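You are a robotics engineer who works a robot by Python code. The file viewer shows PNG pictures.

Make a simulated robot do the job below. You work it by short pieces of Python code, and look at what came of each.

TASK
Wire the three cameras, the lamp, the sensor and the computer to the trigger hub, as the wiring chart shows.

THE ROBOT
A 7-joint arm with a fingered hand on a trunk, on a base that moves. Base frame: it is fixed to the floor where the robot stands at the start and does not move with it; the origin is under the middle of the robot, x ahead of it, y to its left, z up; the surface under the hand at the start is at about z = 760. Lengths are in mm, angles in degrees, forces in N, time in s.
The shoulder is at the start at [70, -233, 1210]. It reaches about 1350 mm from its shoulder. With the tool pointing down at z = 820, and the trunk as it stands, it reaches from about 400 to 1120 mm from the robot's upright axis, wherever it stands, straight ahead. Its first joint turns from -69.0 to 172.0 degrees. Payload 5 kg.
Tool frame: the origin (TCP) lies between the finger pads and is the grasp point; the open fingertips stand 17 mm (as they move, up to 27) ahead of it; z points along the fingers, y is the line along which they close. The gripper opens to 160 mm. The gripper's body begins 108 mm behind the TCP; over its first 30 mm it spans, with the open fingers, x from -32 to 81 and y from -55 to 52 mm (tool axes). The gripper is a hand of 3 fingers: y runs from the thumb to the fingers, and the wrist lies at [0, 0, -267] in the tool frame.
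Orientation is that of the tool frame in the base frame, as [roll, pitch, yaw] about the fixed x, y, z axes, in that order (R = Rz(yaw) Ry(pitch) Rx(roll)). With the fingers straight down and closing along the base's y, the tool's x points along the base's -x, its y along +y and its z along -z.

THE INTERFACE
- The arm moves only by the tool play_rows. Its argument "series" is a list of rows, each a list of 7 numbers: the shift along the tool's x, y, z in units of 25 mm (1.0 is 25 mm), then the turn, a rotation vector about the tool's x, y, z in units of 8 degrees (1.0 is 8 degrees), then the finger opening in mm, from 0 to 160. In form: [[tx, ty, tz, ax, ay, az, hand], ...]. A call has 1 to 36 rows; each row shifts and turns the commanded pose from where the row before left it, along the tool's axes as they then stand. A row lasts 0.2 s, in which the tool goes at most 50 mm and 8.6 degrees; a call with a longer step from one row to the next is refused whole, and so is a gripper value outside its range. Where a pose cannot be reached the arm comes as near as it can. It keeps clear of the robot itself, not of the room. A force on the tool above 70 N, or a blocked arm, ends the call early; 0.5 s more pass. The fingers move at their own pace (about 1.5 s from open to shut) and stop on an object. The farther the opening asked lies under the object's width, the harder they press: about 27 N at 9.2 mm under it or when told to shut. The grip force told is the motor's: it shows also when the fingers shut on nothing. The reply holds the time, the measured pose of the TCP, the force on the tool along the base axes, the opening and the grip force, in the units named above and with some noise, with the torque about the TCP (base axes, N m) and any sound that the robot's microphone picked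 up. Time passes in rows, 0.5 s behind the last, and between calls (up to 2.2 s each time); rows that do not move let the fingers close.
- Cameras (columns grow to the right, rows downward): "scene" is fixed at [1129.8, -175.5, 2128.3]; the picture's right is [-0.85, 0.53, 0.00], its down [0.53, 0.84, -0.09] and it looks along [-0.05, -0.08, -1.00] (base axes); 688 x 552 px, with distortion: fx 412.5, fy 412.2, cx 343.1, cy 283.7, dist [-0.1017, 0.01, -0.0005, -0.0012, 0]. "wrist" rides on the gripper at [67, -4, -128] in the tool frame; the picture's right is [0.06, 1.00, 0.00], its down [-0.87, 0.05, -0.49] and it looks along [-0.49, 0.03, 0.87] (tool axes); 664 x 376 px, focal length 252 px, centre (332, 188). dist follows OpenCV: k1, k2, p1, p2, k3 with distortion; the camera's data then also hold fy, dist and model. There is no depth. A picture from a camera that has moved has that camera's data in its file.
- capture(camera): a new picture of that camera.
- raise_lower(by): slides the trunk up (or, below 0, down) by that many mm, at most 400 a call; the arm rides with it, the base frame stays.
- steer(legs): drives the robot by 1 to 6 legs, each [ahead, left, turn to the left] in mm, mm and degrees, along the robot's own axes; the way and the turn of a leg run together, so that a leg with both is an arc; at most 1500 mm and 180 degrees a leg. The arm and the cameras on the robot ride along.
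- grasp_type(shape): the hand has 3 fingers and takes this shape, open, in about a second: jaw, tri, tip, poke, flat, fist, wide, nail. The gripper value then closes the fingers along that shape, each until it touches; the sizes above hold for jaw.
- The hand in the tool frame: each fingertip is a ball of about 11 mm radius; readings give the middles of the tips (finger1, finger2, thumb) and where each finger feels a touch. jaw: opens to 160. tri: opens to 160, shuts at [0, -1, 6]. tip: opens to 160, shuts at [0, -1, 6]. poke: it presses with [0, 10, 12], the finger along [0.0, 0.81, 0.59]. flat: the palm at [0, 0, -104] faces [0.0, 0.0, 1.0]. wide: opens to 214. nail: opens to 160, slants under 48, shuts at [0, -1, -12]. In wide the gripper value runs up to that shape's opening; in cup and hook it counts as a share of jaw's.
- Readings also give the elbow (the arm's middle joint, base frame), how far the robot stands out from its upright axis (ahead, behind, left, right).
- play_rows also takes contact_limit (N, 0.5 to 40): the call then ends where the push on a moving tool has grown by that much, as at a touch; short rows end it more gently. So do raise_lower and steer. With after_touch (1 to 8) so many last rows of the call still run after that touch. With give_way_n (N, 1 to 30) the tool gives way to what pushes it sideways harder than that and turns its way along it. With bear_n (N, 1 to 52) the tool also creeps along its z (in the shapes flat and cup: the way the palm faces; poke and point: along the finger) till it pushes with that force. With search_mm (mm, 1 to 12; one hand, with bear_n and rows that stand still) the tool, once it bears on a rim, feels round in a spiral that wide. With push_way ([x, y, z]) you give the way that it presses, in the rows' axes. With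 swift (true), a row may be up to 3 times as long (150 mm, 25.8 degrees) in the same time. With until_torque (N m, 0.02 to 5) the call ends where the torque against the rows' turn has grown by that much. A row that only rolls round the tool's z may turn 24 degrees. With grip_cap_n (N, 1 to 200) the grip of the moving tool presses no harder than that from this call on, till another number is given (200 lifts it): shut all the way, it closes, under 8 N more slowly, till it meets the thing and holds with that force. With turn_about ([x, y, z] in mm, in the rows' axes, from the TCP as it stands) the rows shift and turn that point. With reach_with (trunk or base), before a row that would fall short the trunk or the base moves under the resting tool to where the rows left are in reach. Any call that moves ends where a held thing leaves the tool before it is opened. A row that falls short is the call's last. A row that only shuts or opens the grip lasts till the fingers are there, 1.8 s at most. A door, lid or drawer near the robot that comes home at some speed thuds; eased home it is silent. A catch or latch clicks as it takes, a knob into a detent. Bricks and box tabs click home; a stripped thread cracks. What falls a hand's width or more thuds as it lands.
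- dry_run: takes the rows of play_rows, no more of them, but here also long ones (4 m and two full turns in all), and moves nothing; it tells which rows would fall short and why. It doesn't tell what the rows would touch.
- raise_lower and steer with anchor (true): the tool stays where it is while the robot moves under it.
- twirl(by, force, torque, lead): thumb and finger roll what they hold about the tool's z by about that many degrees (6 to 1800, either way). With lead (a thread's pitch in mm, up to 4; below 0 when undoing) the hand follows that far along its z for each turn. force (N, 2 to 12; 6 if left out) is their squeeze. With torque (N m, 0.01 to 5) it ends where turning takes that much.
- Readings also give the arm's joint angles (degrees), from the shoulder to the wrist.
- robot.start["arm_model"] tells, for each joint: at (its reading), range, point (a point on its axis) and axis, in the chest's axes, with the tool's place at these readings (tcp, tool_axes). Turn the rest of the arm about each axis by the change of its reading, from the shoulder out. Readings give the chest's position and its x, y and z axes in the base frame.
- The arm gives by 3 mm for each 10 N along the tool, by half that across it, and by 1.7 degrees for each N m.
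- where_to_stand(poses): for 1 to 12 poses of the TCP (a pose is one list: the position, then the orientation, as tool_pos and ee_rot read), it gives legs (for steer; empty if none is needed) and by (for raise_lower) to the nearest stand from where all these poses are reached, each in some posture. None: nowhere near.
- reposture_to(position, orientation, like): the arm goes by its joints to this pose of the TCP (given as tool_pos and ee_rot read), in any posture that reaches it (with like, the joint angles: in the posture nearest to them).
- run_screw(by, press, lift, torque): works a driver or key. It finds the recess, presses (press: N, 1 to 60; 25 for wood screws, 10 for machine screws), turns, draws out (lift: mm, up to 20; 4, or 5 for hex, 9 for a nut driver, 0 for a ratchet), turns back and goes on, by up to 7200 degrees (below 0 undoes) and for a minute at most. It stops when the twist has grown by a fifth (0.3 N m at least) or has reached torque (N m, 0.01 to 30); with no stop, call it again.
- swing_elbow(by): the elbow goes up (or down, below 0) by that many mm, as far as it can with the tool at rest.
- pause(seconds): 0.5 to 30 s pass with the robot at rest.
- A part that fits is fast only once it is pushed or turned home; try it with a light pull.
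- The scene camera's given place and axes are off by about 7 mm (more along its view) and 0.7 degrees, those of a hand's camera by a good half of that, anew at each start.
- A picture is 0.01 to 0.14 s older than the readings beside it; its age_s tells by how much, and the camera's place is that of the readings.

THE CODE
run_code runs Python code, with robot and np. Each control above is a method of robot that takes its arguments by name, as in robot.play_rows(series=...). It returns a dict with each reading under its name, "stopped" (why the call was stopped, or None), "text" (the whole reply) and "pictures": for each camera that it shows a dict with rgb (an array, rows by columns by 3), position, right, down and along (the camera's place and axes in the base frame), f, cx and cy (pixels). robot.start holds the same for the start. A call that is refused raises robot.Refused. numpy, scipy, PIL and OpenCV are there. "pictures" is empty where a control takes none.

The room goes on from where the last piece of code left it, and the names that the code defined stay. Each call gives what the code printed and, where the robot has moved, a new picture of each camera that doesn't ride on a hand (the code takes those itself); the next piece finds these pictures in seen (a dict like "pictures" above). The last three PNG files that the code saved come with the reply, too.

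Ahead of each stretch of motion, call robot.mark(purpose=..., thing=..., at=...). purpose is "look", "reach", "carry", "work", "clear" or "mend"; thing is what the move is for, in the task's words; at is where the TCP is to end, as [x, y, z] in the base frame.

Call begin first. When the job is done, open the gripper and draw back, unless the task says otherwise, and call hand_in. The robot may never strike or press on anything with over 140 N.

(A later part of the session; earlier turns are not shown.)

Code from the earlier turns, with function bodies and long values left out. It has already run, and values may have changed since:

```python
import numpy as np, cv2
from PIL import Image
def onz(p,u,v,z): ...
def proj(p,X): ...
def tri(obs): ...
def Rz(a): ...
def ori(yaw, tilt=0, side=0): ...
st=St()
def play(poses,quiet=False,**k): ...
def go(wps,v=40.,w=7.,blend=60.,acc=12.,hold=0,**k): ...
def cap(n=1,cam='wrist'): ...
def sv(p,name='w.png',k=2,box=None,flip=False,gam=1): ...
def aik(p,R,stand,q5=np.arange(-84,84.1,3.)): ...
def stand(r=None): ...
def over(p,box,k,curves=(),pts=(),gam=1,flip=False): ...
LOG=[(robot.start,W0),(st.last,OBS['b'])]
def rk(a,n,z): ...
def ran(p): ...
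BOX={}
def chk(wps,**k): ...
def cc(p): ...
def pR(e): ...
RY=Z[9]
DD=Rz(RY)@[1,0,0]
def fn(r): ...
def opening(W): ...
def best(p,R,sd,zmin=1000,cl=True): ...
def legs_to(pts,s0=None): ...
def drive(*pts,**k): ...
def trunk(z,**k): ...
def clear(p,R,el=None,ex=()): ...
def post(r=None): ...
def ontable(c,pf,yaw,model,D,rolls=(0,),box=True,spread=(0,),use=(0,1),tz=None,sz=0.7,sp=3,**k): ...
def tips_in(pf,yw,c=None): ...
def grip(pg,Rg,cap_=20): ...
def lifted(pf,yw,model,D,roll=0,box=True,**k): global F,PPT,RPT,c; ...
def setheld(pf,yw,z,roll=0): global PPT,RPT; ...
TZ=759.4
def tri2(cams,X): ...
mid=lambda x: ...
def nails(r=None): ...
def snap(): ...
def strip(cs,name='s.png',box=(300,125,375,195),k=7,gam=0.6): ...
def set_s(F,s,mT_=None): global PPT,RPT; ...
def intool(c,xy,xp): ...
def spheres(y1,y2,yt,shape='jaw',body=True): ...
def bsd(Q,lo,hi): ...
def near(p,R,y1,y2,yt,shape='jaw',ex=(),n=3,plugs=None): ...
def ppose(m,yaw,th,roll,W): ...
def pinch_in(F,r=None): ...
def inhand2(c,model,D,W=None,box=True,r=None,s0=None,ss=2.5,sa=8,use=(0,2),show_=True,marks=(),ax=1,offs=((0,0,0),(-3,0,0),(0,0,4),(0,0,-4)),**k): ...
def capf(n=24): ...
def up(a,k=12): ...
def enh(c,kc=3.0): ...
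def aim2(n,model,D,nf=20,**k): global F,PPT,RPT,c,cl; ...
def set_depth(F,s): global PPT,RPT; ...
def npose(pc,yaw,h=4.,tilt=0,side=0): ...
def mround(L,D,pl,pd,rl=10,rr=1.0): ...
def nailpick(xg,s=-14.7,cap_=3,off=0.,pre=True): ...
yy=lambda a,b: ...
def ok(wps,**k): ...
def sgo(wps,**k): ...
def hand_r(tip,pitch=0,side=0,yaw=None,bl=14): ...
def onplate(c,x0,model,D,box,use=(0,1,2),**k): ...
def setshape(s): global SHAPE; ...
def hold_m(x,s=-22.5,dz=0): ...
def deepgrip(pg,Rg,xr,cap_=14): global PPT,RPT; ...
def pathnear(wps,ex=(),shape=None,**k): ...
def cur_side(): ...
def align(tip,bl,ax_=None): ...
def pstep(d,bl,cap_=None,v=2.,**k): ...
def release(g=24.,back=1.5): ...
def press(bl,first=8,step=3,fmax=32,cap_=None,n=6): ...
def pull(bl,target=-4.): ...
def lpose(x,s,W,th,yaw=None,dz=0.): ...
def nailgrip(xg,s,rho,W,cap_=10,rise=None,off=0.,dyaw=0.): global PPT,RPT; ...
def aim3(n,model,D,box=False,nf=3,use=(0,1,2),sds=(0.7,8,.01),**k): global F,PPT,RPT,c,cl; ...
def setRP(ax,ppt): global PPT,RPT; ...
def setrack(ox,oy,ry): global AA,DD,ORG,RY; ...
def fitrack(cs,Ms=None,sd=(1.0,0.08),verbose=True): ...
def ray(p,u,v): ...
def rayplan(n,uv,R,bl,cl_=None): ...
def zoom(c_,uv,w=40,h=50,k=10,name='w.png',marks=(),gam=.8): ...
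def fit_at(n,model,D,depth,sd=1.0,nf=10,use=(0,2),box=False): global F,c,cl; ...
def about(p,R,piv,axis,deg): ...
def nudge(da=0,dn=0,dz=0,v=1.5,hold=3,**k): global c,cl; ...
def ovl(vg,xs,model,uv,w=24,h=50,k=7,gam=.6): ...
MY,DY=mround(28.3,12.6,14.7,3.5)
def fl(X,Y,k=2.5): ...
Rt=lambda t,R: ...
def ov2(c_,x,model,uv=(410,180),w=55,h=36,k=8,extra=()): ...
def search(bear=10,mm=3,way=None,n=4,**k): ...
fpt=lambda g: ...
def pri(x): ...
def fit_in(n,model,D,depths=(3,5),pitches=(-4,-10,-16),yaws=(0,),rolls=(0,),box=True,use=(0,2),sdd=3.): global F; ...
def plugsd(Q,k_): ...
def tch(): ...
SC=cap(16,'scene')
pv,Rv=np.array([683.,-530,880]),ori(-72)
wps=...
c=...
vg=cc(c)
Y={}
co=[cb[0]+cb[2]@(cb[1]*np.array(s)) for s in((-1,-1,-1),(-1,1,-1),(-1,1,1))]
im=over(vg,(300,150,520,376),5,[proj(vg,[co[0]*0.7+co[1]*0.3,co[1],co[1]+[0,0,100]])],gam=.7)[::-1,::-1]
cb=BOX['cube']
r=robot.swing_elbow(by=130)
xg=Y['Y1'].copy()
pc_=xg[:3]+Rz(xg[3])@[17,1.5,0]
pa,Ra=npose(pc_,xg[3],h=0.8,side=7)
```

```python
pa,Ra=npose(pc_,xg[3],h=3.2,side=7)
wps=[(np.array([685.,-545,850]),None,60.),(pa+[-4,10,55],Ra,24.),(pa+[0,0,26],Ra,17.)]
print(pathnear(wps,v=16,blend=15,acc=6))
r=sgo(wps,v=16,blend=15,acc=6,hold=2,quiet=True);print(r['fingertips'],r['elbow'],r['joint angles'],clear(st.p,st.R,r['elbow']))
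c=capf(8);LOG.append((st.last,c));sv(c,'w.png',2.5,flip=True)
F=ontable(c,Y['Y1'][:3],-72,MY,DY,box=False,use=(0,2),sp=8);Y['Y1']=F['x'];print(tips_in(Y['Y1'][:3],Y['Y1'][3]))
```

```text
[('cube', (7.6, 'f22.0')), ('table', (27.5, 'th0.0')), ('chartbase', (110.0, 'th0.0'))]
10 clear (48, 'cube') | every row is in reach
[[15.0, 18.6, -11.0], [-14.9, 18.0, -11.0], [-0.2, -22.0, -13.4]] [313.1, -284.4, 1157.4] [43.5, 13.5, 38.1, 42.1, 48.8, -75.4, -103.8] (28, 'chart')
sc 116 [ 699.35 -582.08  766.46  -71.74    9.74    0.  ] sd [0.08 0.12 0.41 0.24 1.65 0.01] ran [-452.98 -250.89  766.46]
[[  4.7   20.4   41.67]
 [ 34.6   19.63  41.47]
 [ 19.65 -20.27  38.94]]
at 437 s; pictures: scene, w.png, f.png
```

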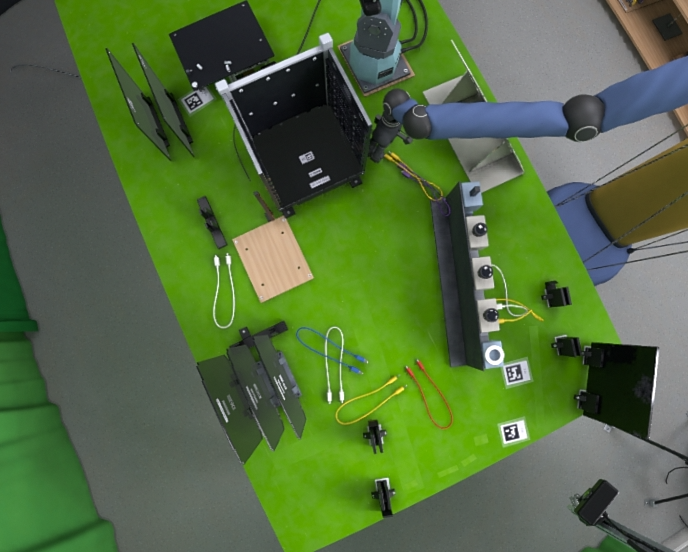

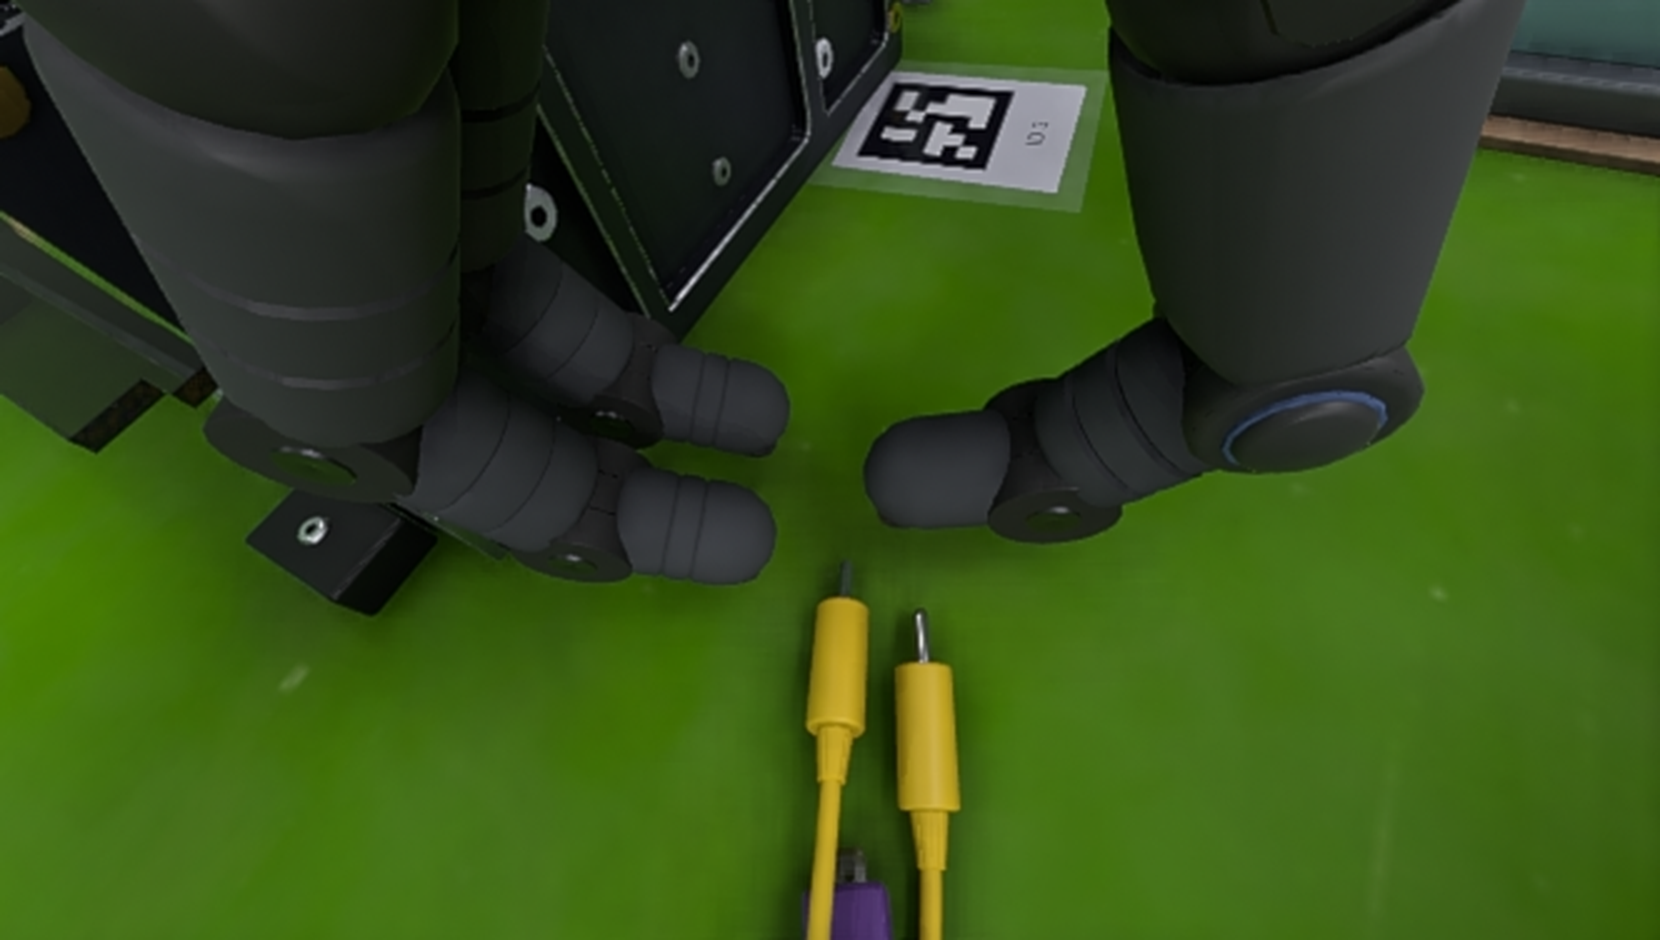

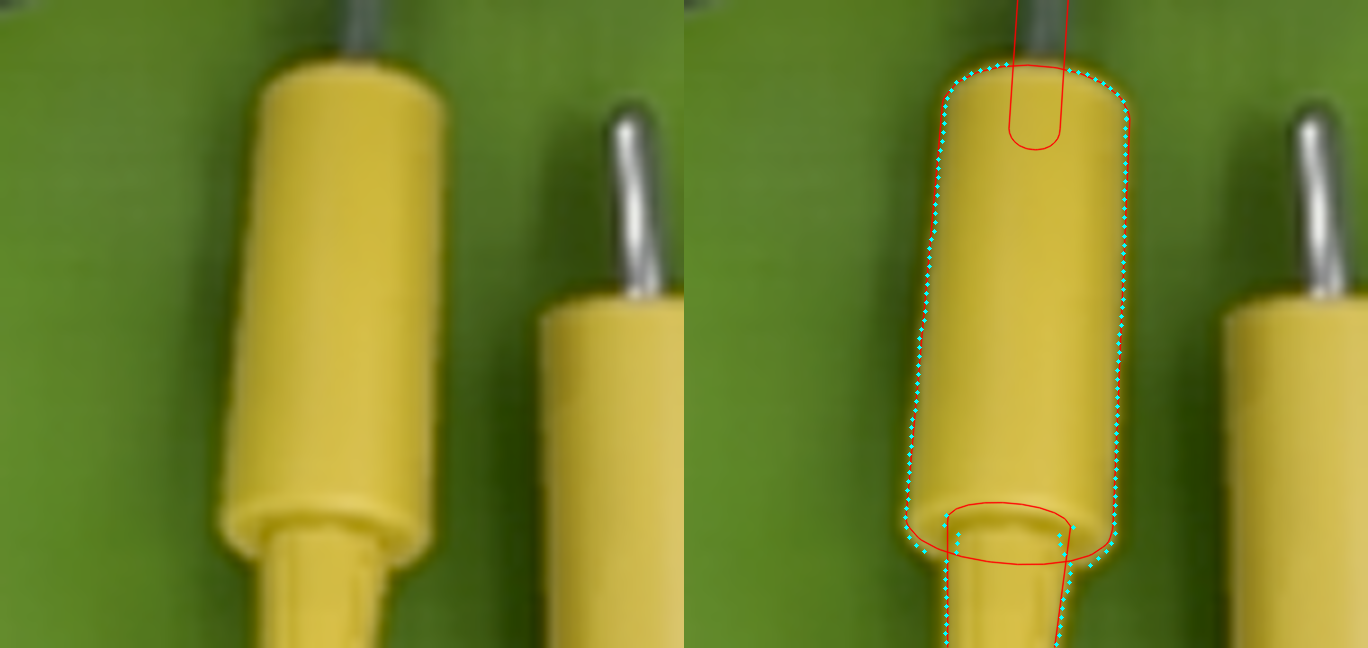

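```python
xg=Y['Y1'].copy()
pa,Ra=npose(xg[:3]+Rz(xg[3])@[18,2.2,0],xg[3],h=2.6,side=7)
r=go([(pa+[0,0,6],Ra,17.),(pa,Ra,17.)],v=7,acc=4,blend=4,hold=1,quiet=True);print(fn(r),r.get('touch'),tips_in(xg[:3],xg[3]),clear(st.p,st.R,r['elbow']))
pb,Rb=npose(xg[:3]+Rz(xg[3])@[-15,2.2,0],xg[3],h=1.4,side=1)
r=go([(pb,Rb,17.)],v=5,w=1.5,acc=3,hold=1,contact_limit=5,quiet=True);print(fn(r),r.get('touch'),tips_in(xg[:3],xg[3]))
c=capf(4);LOG.append((st.last,c));sv(c,'w.png',2.5,flip=True);zoom(c,(325,165),w=50,h=65,k=7,name='f.png')
```

```text
[0.27 0.13 1.1 ] [None, None, [-0.2, -22.3, -1.1]] [[  2.2   21.21  16.74]
 [ 33.5   21.54  16.48]
 [ 18.2  -19.81  12.71]] (21, 'chart')
[-0.36  0.72 -0.2 ] [None, None, [2.8, -22.2, -3.1]] [[-30.8   21.39  13.54]
 [  0.5   21.7   13.24]
 [-14.5  -16.83  14.17]]
at 441 s; pictures: scene, w.png, f.png
```

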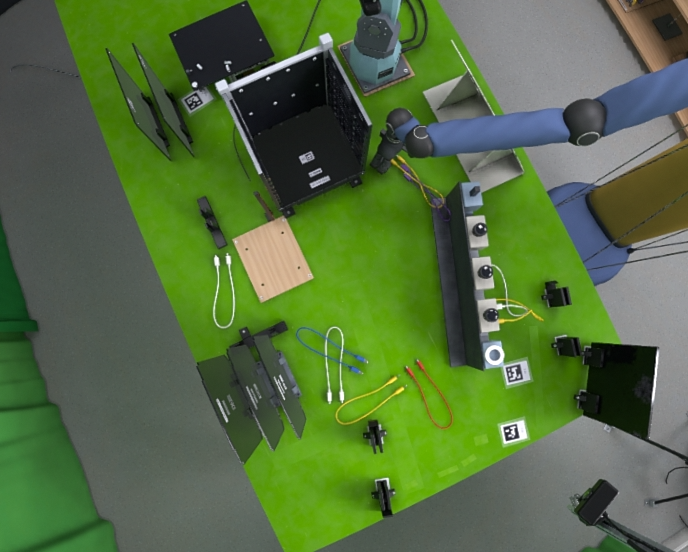

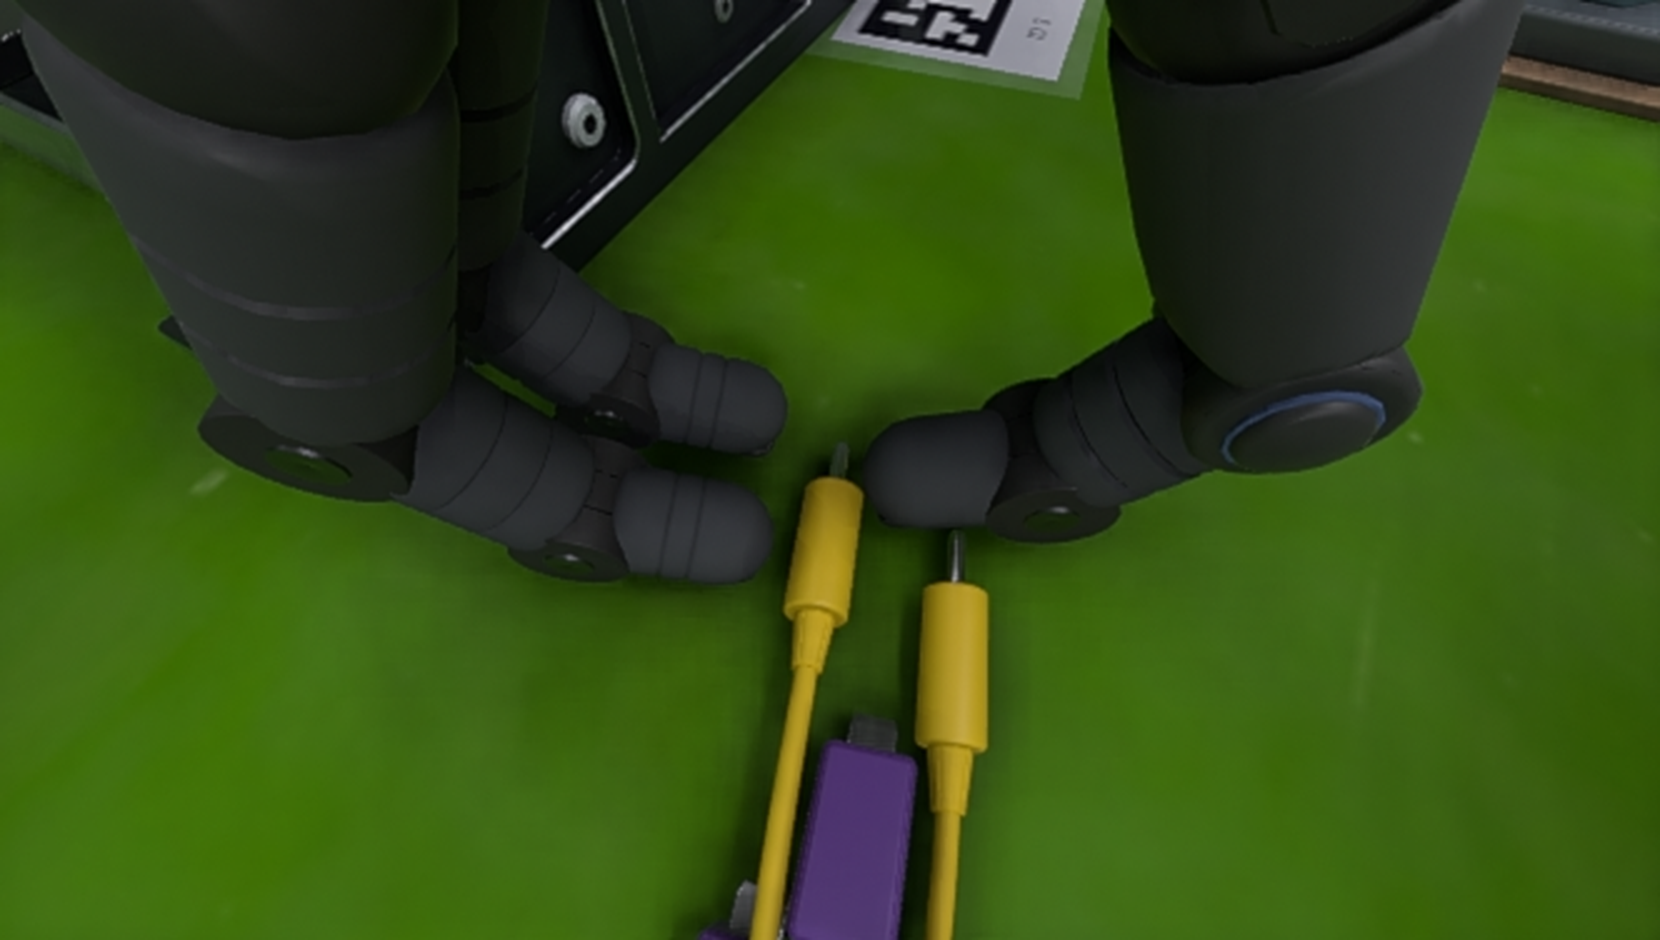

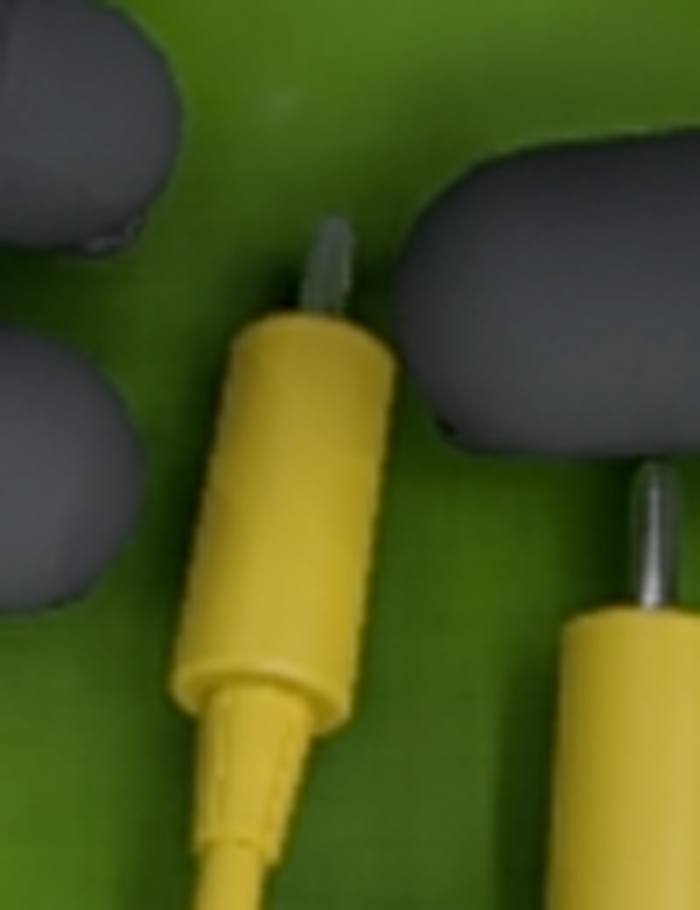

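```python
vg=cc(c);p_=onz(vg,*fl(834,492),TZ+6.5);F=ontable(c,p_,-75,MY,DY,box=False,use=(0,2),sp=8);xg=F['x'];print(tips_in(xg[:3],xg[3]))
```

```text
sc 116 [ 693.6  -566.04  768.26  -76.07    2.54   -0.  ] sd [0.06 0.12 0.25 0.15 1.15 0.01] ran [-441.18 -238.6   768.26]
[[-14.84  20.67  13.47]
 [ 16.34  23.41  13.24]
 [  4.38 -16.17  14.08]]
at 441 s; pictures: f.png
```

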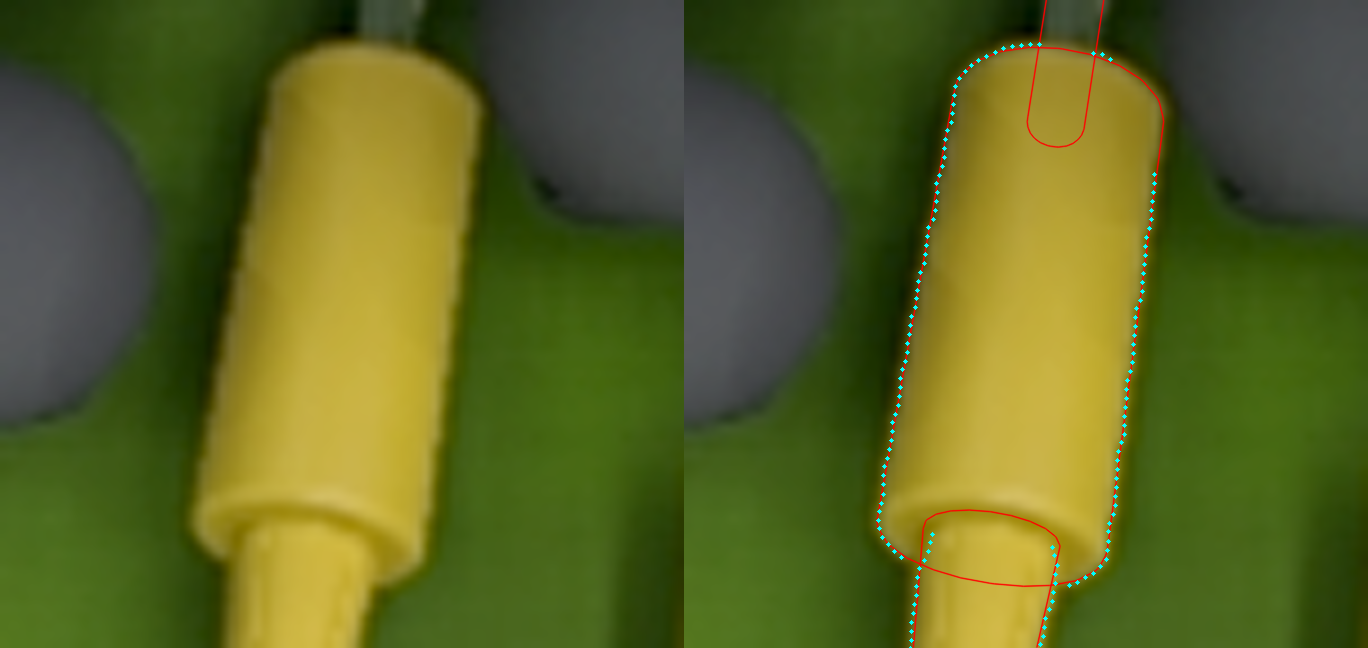

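```python
T=tips_in(xg[:3],xg[3]);Rb=ori(xg[3]+1,0,1)
p1=st.p+Rz(xg[3])@[0.5,-4,0];p2=p1+Rz(xg[3])@[-19.5,0,0]
r=go([(p1,None,None),(p2,Rb,None)],v=4,w=1.5,acc=3,blend=1.5,hold=1,contact_limit=5,quiet=True);print(fn(r),r.get('touch'),tips_in(xg[:3],xg[3]))
c=capf(4);LOG.append((st.last,c));sv(c,'w.png',2.5,flip=True)
F=ontable(c,xg[:3],xg[3],MY,DY,box=False,use=(0,2),sp=8,spread=(-3,0));xg=F['x'];print(tips_in(xg[:3],xg[3]))
```

```text
[-0.94  0.09  0.7 ] [None, None, [6.1, -39.8, -8.9]] [[-32.72  17.7   13.47]
 [ -1.43  18.55  13.18]
 [-15.76 -20.23  14.11]]
sc 116 [ 693.3  -565.65  768.36  -76.25    4.29    0.  ] sd [0.07 0.19 0.23 0.13 0.83 0.01] ran [-440.96 -238.16  768.36]
[[-32.32  17.14  13.79]
 [ -1.03  18.1   13.53]
 [-15.22 -20.73  14.44]]
at 442 s; pictures: scene, w.png, f.png
```

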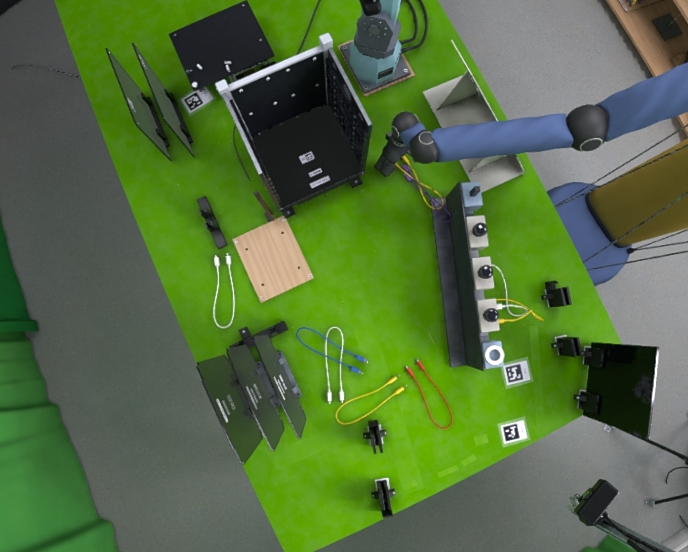

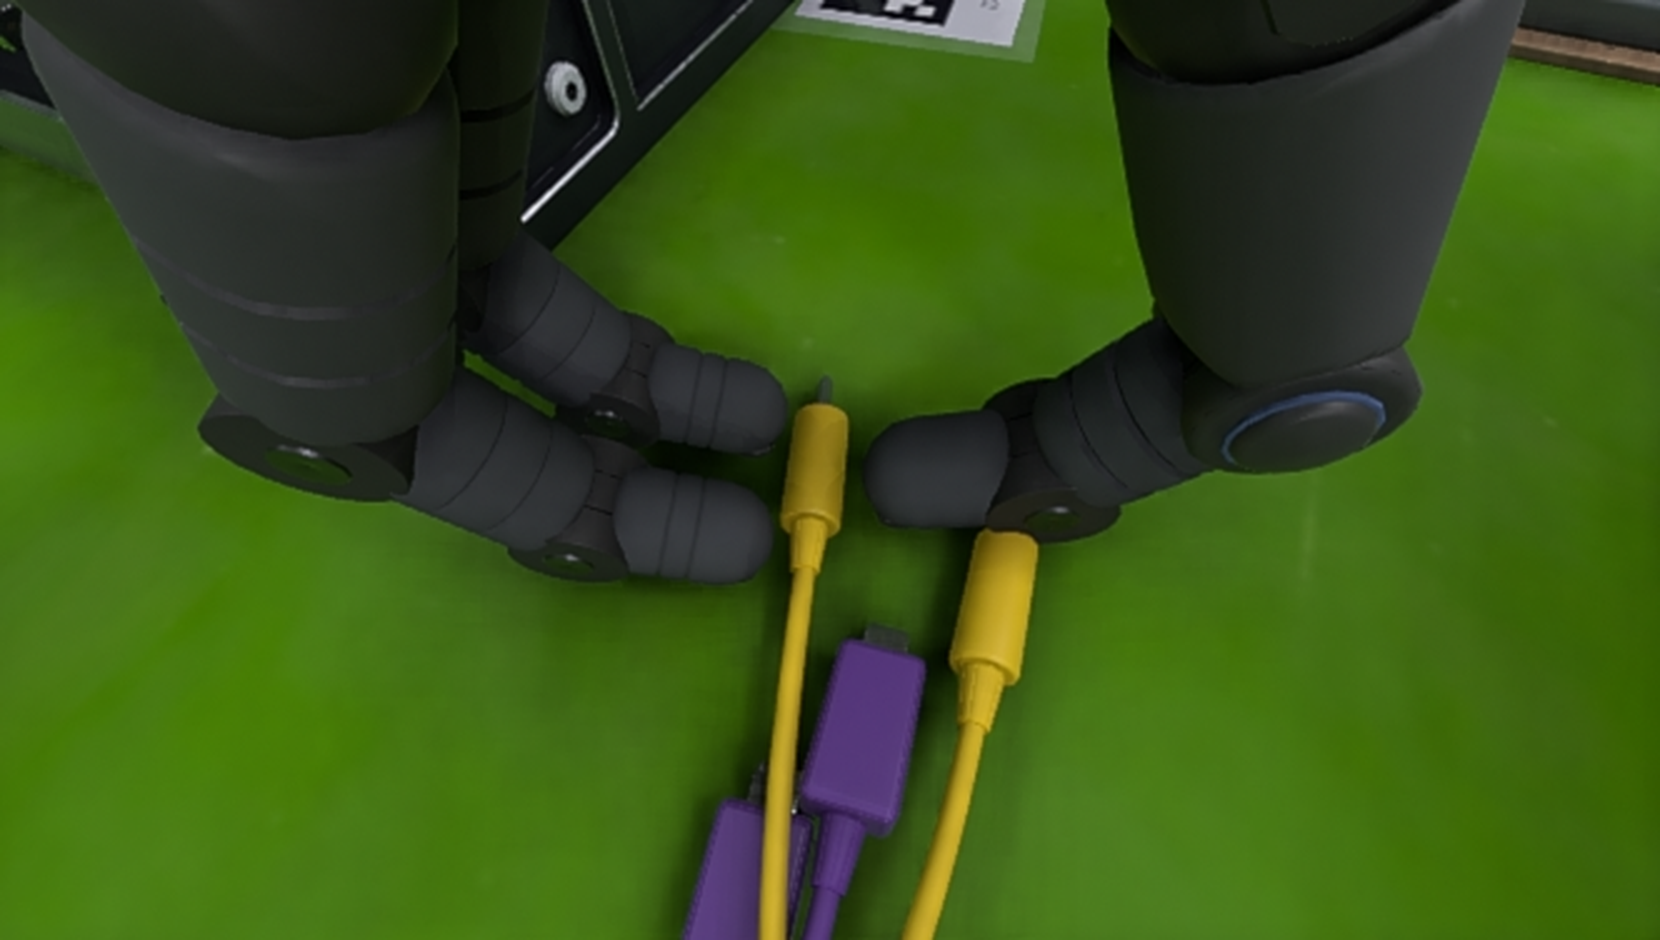

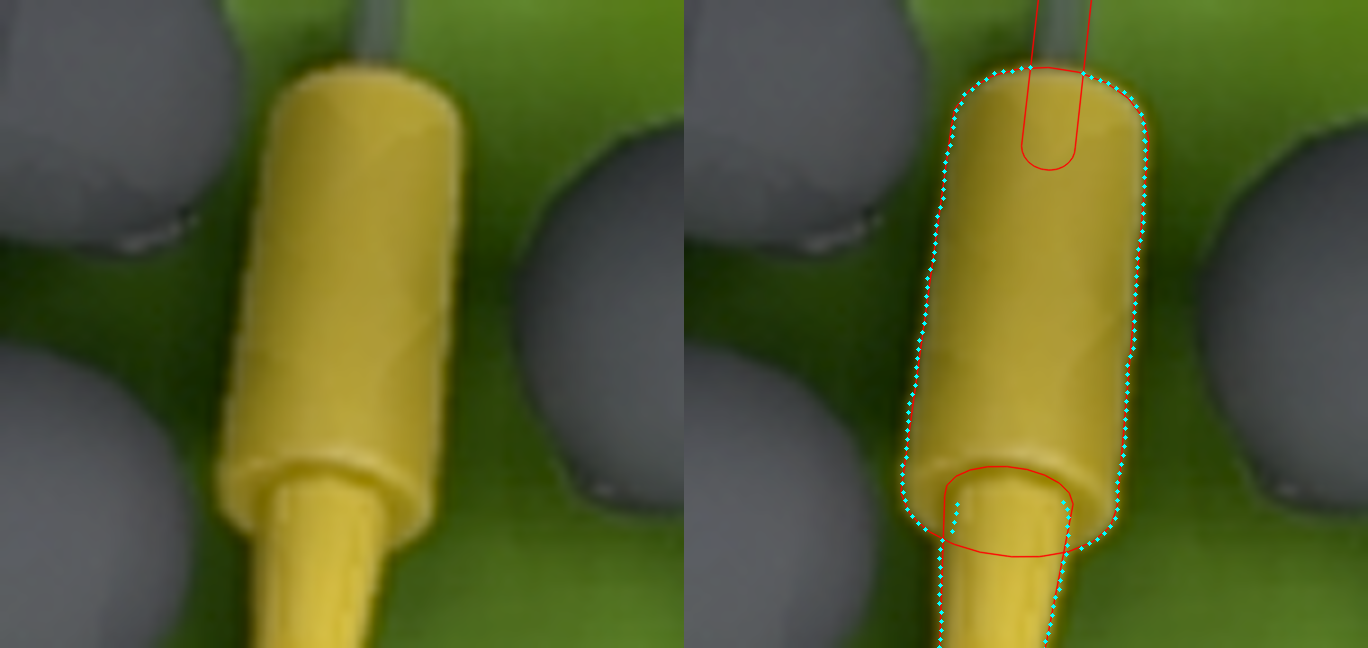

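```python
p1=st.p+[0,0,1.8]+Rz(xg[3])@[1,0.3,0];R1=ori(xg[3]+0.5,-2,0)
r=play([(p1,R1,17.),(p1,R1,0.)],grip_cap_n=10,quiet=True);print(fn(r),r['finger_force'],r['fingertips'],r.get('touch'))
c=capf(3);LOG.append((st.last,c));zoom(c,(328,190),w=45,h=55,k=8,name='f.png')
RPT=st.R.T@pR([xg[3],2,0]);PPT=np.array([-14.5,-1.,-3.5])
```

```text
[-0.89  0.45 -0.2 ] 10.3 [[15.4, 13.0, -12.0], [-15.0, 11.5, -13.0], [-0.8, -15.9, -13.7]] [[11.1, 5.1, -9.2], [-14.7, 4.3, -7.8], [0.4, -7.3, -10.1]]
at 444 s; pictures: scene, f.png
```

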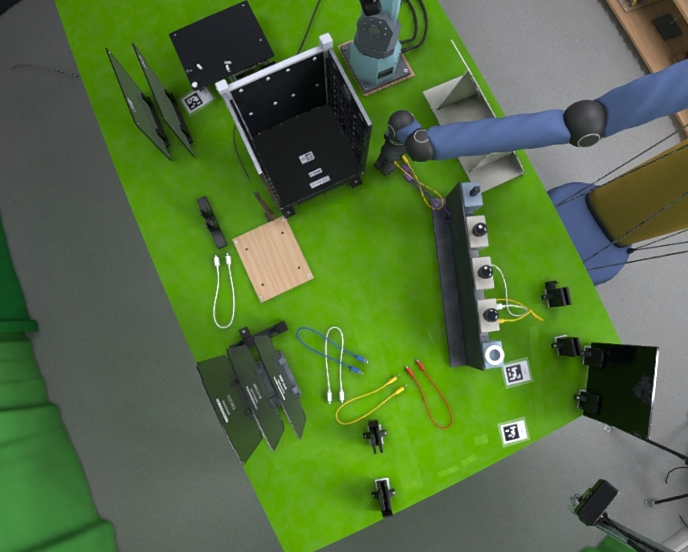

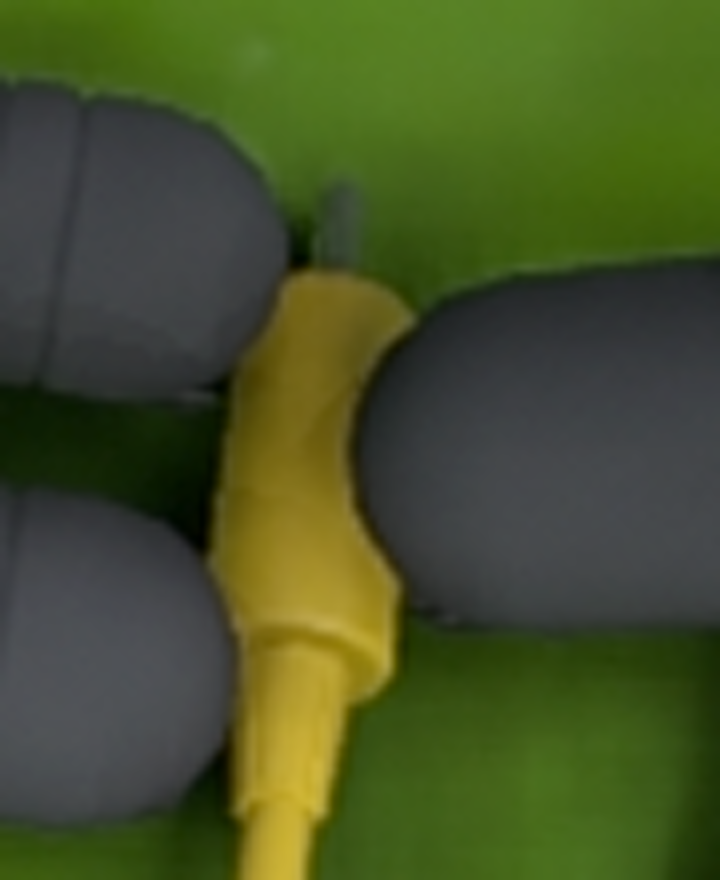

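```python
robot.mark(purpose='carry',thing='second yellow lead to the rack foot',at=[float(v) for v in rk(-215,30,778)])
wps=[(st.p+[-2,2,30],ori(-75,3),None),(np.array([690.,-520,900]),ori(-70,25),None),(np.array([690.,-470,1010]),ori(-62,45),None)]
r=sgo(wps,v=22,blend=30,acc=6,quiet=True);print(fn(r),r['finger_force'],r.get('touch'),r['elbow'],r['joint angles'])
c=capf(1);sv(c,'w.png',2,flip=True);SC=cap(1,'scene');sv(SC,'s.png',5,box=(360,110,520,250))
```

```text
15 clear (56, 'cube') | every row is in reach
[0.45 0.22 0.4 ] 7.2 [[10.8, 5.6, -10.4], [-14.1, 4.1, -6.1], [0.2, -5.9, -9.2]] [174.8, -496.4, 1185.4] [32.6, 43.1, -48.5, 92.1, 67.8, -97.7, -61.1]
at 448 s; pictures: scene, w.png, s.png
```

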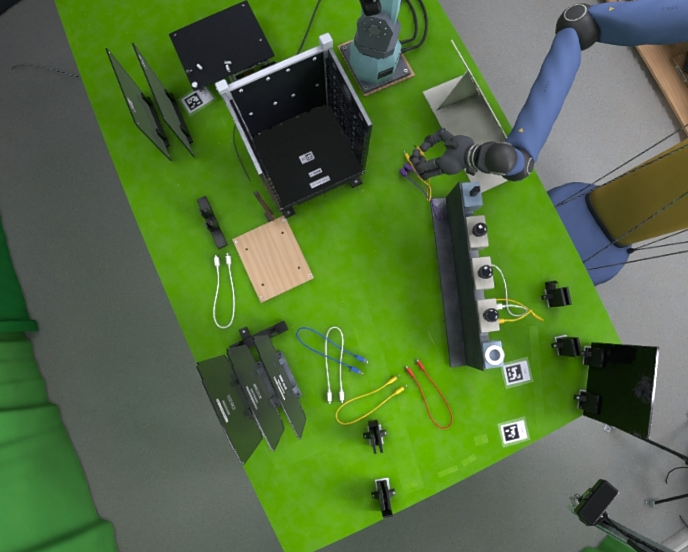

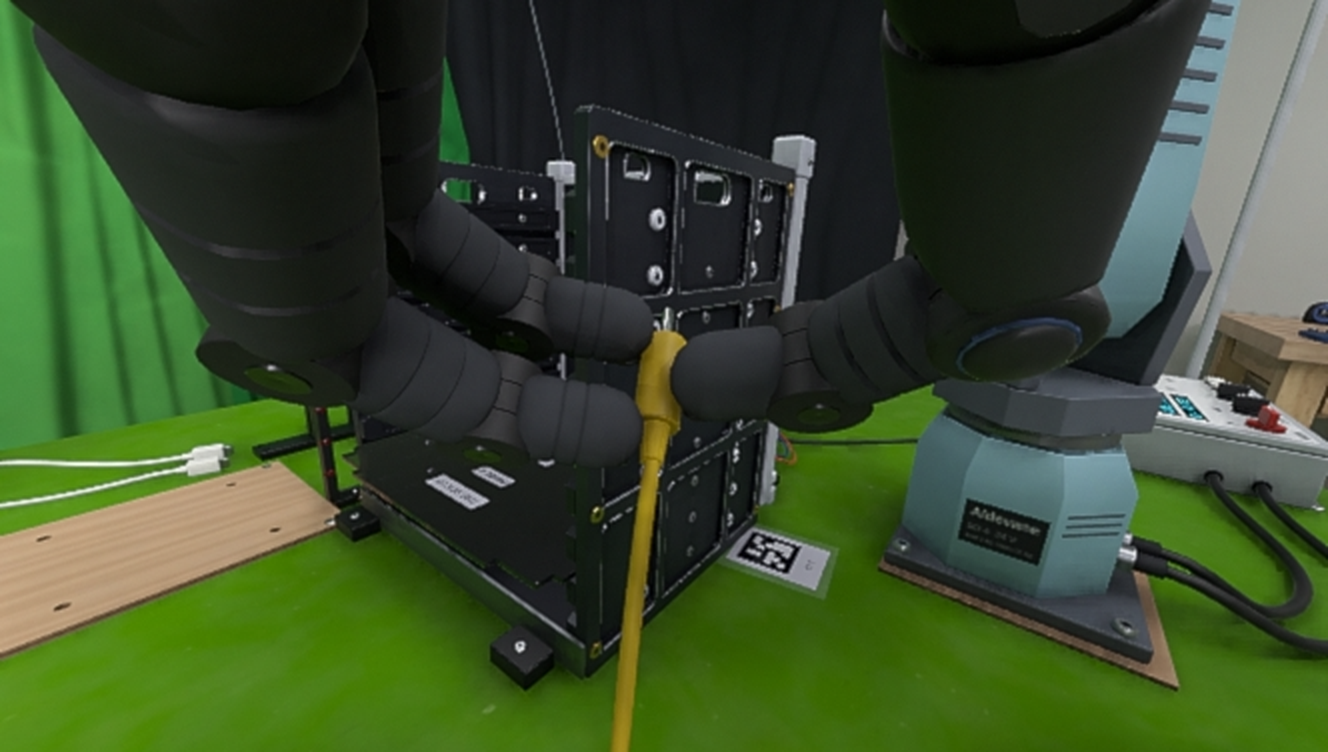

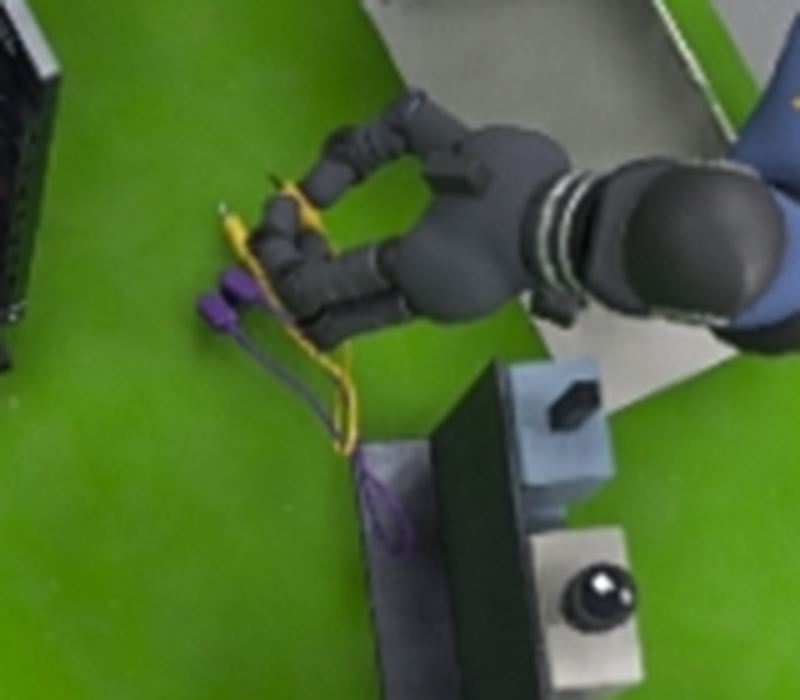

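```python
wps=[(np.array([690.,-460,1200]),ori(-55,52),None),(np.array([680.,-450,1380]),ori(-50,55),None)]
r=sgo(wps,v=25,blend=40,acc=6,quiet=True);print(fn(r),r['finger_force'],r.get('touch'),r['elbow'],r['joint angles'],r.get('heard'))
SC=cap(1,'scene');sv(SC,'s.png',5,box=(360,90,540,250))
```

```text
19 clear (75, 'sensrod') | every row is in reach
[-0.63 -0.09  0.4 ] 10.3 [[10.8, 4.8, -5.3], [-12.6, 4.4, -5.9], [-2.6, -6.5, -6.7]] [200.5, -590.2, 1372.5] [56.5, 58.2, -54.4, 115.1, 50.6, -114.9, -58.1] None
at 453 s; pictures: scene, s.png
```

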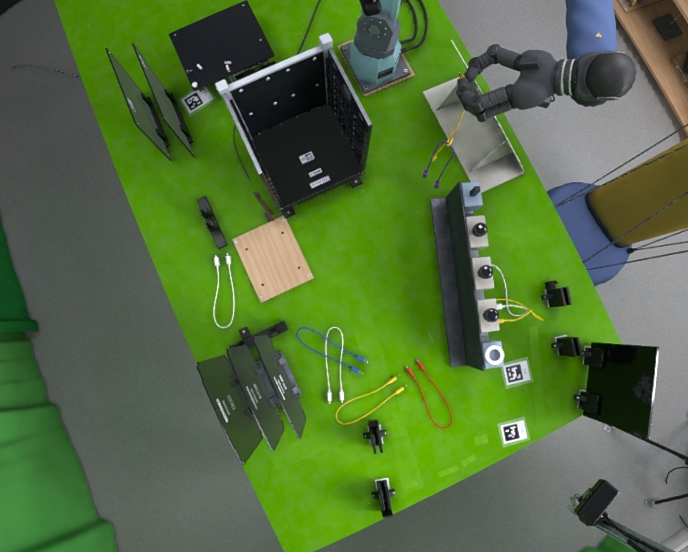

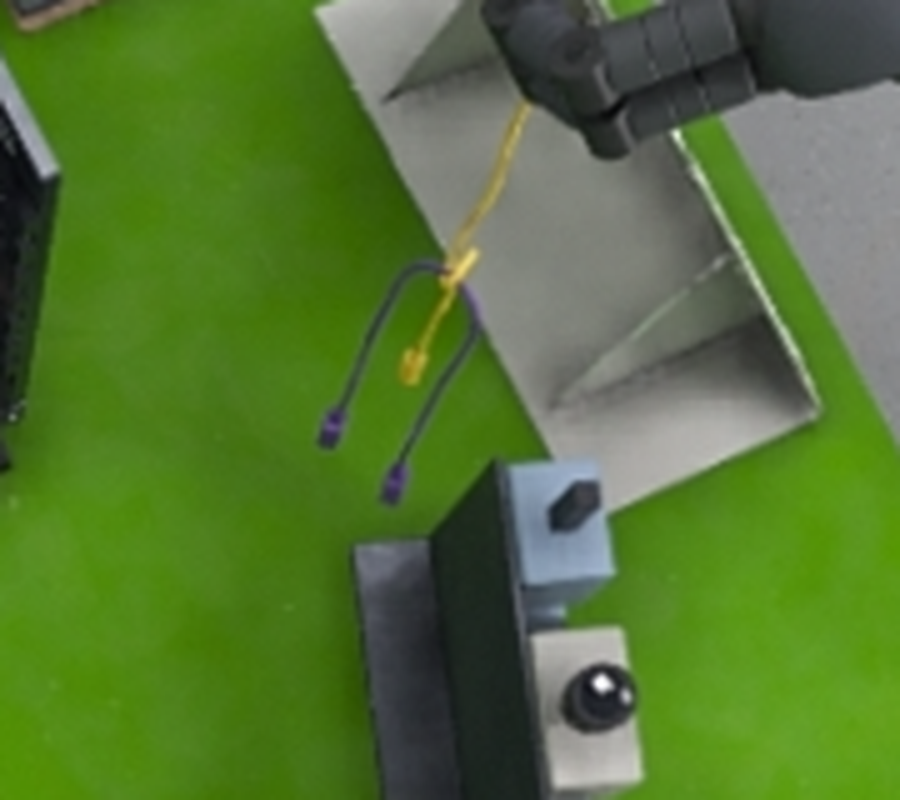

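```python
SC=cap(1,'scene');sv(SC,'s.png',8,box=(400,100,490,200))
def hang(u,v,xy):
    o,d=ray(SC,u,v);zs=np.arange(760,1400,5.);P=o+d*((zs-o[2])/d[2])[:,None];e=np.linalg.norm(P[:,:2]-xy,axis=1);i=e.argmin();return P[i].round(),e[i].round()
xy=st.p[:2]+[-15,15]
for nm,(u,v) in dict(P1=(426,179),P2=(438.5,190.5),Y2=(442.5,166),curl=(451,144)).items():print(nm,hang(u,v,xy))
print(st.last['time_s'],stand())
```

```text
P1 (array([ 658., -422.,  845.]), np.float64(14.0))
P2 (array([ 639., -371.,  830.]), np.float64(69.0))
Y2 (array([ 649., -402.,  990.]), np.float64(37.0))
curl (array([ 653., -413., 1125.]), np.float64(25.0))
452.6 (-151.3, 103.6, -0.1, 1530.5)
at 456 s; pictures: s.png
```

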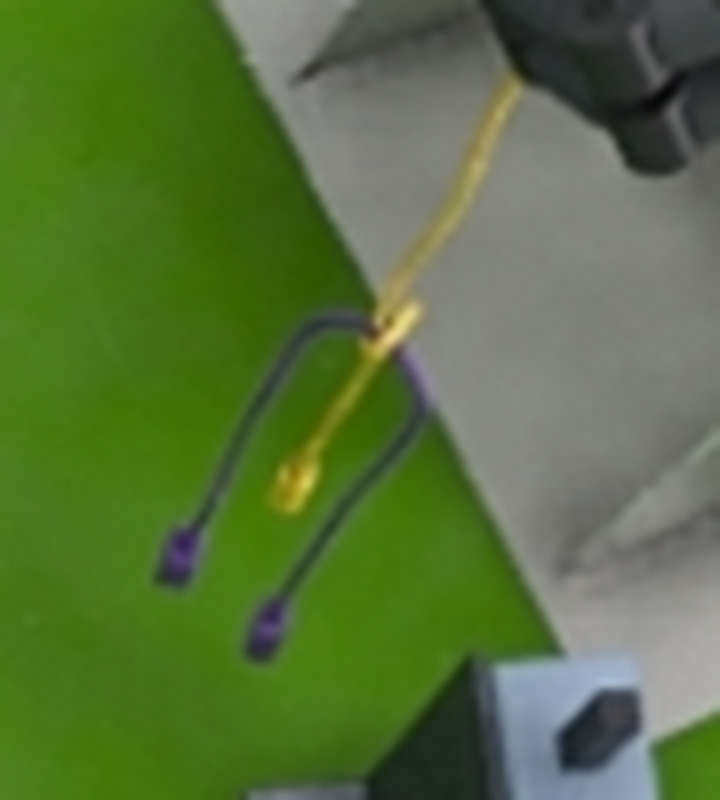

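```python
print(ran(st.p))
w1=[(np.array([675.,-440,1560]),ori(-45,58),None),(rk(-215,60,1565),ori(RY,58),None)]
w2=[(rk(-215,62,1310),ori(RY,52),None),(rk(-110,70,1170),ori(RY,48),None),(rk(-100,215,1010),ori(RY,42),None),(rk(-125,130,890),ori(RY,28),None),(rk(-135,52,812),ori(RY,14),None)]
r=chk(w1,v=25,acc=4,blend=60);print(r['text'][:500])
r=chk(w1+w2,v=25,acc=4,blend=60);print(r['text'][:600])
for p_,R_,_ in w1+w2: print(best(p_,R_,stand()))
```

```text
[-343.31 -174.78 1380.  ]
23 clear (383, 'chart') | would fall short: row 8, 9, 10, 11, 12, 13, 14, 15, 16, 17, 18, 19, 20, 21, 22 (row 8: joint 6 at its end (1 is at the shoulder); short by 12.0 mm and 0.0 degrees; another posture of the arm reaches the last pose; with reach_with 
would fall short: row 8, 9, 10, 11, 12, 13, 14, 15, 16, 17, 18, 19, 20, 21, 22 (row 8: joint 6 at its end (1 is at the shoulder); short by 12.0 mm and 0.0 degrees; another posture of the arm reaches the last pose; with reach_with the robot looks for a place from which the rows are in reach)
fingertips at the last pose, as now bent (base frame): [[517.0, -212.0, 1558.0], [531.0, -219.0, 1584.0], [512.0, -239.0, 1571.0]]
60 clear (40, 'rack') | would fall short: row 4, 5, 6, 7, 8, 9, 10, 11, 12 (row 4: joint 6 at its end (1 is at the shoulder); short by 11.0 mm and 0.0 degrees; another posture of the arm reaches the last pose; with reach_with the robot looks for a place 
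would fall short: row 4, 5, 6, 7, 8, 9, 10, 11, 12 (row 4: joint 6 at its end (1 is at the shoulder); short by 11.0 mm and 0.0 degrees; another posture of the arm reaches the last pose; with reach_with the robot looks for a place from which the rows are in reach)
fingertips at the last pose, as now bent (base frame): [[560.0, -143.0, 820.0], [586.0, -156.0, 827.0], [561.0, -173.0, 824.0]]
[ -27.35  140.88   28.61  111.97  -72.    -20.83   99.87    6.12  147.64 -463.91 1916.17]
[ 159.1    36.55 -136.39  139.17  -78.    -16.89  113.88    4.83  104.72 -436.89 1960.22]
[ 132.48   31.5  -142.95  141.69  -78.    -39.42  131.54    2.31  295.37 -398.25 1843.62]
[  24.58   36.09  -38.62  131.56    0.   -107.03  -23.42    7.97  136.59 -438.63 1121.13]
[  29.17   42.19  -69.18  132.07    0.   -105.66    4.35    9.34  141.14 -477.73 1156.88]
[   2.52   25.19  -27.71  116.93    0.    -91.58  -31.23   23.42  -28.29 -350.05 1019.6 ]
[  74.58   39.36 -115.01   96.68  -54.    -29.18   80.7    30.    349.64 -455.78 1398.3 ]
at 456 s; pictures: scene
```

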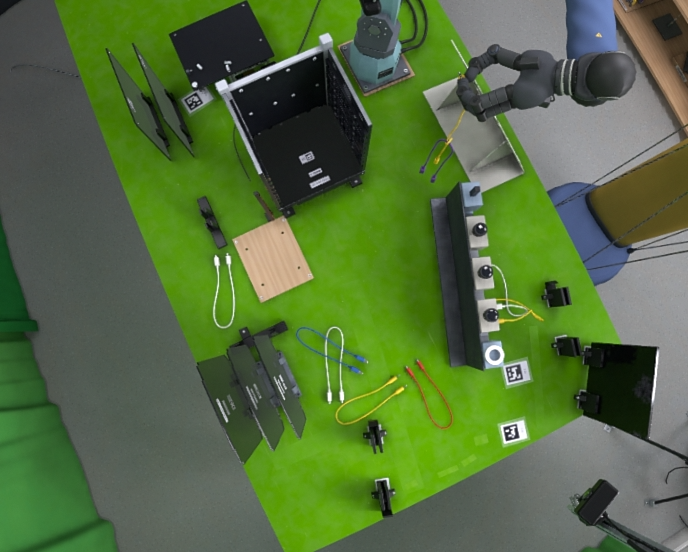

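```python
for yw,tl in((-45,68),(-35,65),(-30,72),(-55,72)):
    print(yw,tl,end=' ');ok([(np.array([685.,-450,1562]),ori(yw,tl),None)],v=25,acc=4)
sd=(-310,330,-0.1,1530)
for p_,R_,_ in w2+[(rk(22,30,903),ori(RY,0),0),(rk(-135,30,778),ori(RY,9),0),ppose(rk(40,25,811),RY,55,5,12),ppose(rk(-135,36,775),RY,55,0,12)]: 
    o=aik(p_,R_,sd,np.arange(-84,84.1,6.));print(best(p_,R_,sd).round(),len(o))
```

```text
-45 68 13 clear (383, 'chart') | every row is in reach
-35 65 13 clear (383, 'chart') | every row is in reach
-30 72 13 clear (382, 'chart') | every row is in reach
-55 72 13 clear (383, 'chart') | every row is in reach
[ 117.   69. -121.  115.  -60.  -42.   63.   24.  -28. -410. 1624.] 43
[  19.   21.   -0.  111.    0.  -87.  -62.   28.  -35. -103. 1051.] 37
[   8.   29.   -5.  116.  -54.  -83.    3.   28. -140. -169. 1049.] 36
[  72.   54. -104.   94.  -48.  -37.   59.   36.   96. -332. 1415.] 29
[  73.   44. -110.   68.  -48.  -11.   52.   36.  164. -262. 1397.] 36
[  83.   24. -121.   47.  -60.   18.   55.   24.  276.  -98. 1450.] 39
[  31.   17.    9.   56.  -42.  -78.  -37.   37.   62.  -68. 1091.] 33
[  48.   39.  -85.   75.    6.  -52.   39.   62.  101. -221. 1226.] 8
[  36.   48.  -75.   78.   12.  -46.   27.   66.   -3. -296. 1215.] 6
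at 456 s; pictures: scene
```

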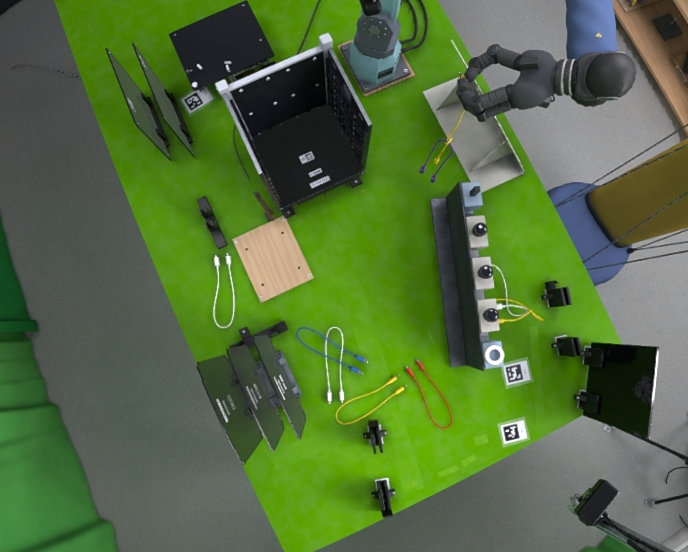

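```python
r=go([(np.array([685.,-450,1565]),ori(-35,65),None)],v=25,acc=5,quiet=True);print(r.get('touch'),r.get('heard'))
r=drive((-310,330,0));print(r.get('touch'),r.get('heard'),ran(st.p))
SC=cap(1,'scene');sv(SC,'s.png',4,box=(420,90,688,330))
```

```text
[[11.0, 4.5, -5.8], [-13.3, 4.2, -5.8], [-2.0, -6.1, -6.6]] None
t 461.9 pos [525.8, -223.9, 1564.1] rot [179.5, 64.8, 144.8] F [0.8, -0.2, -1.0] M [0.0, -0.01, -0.02] w 3.9 gf 10.1 stop None
[-311.3, 326.3, -0.1]
[[10.2, 4.7, -6.0], [-14.2, 3.9, -6.1], [-3.2, -5.3, -5.7]] None [-209.45   63.92 1564.1 ]
at 463 s; pictures: scene, s.png
```

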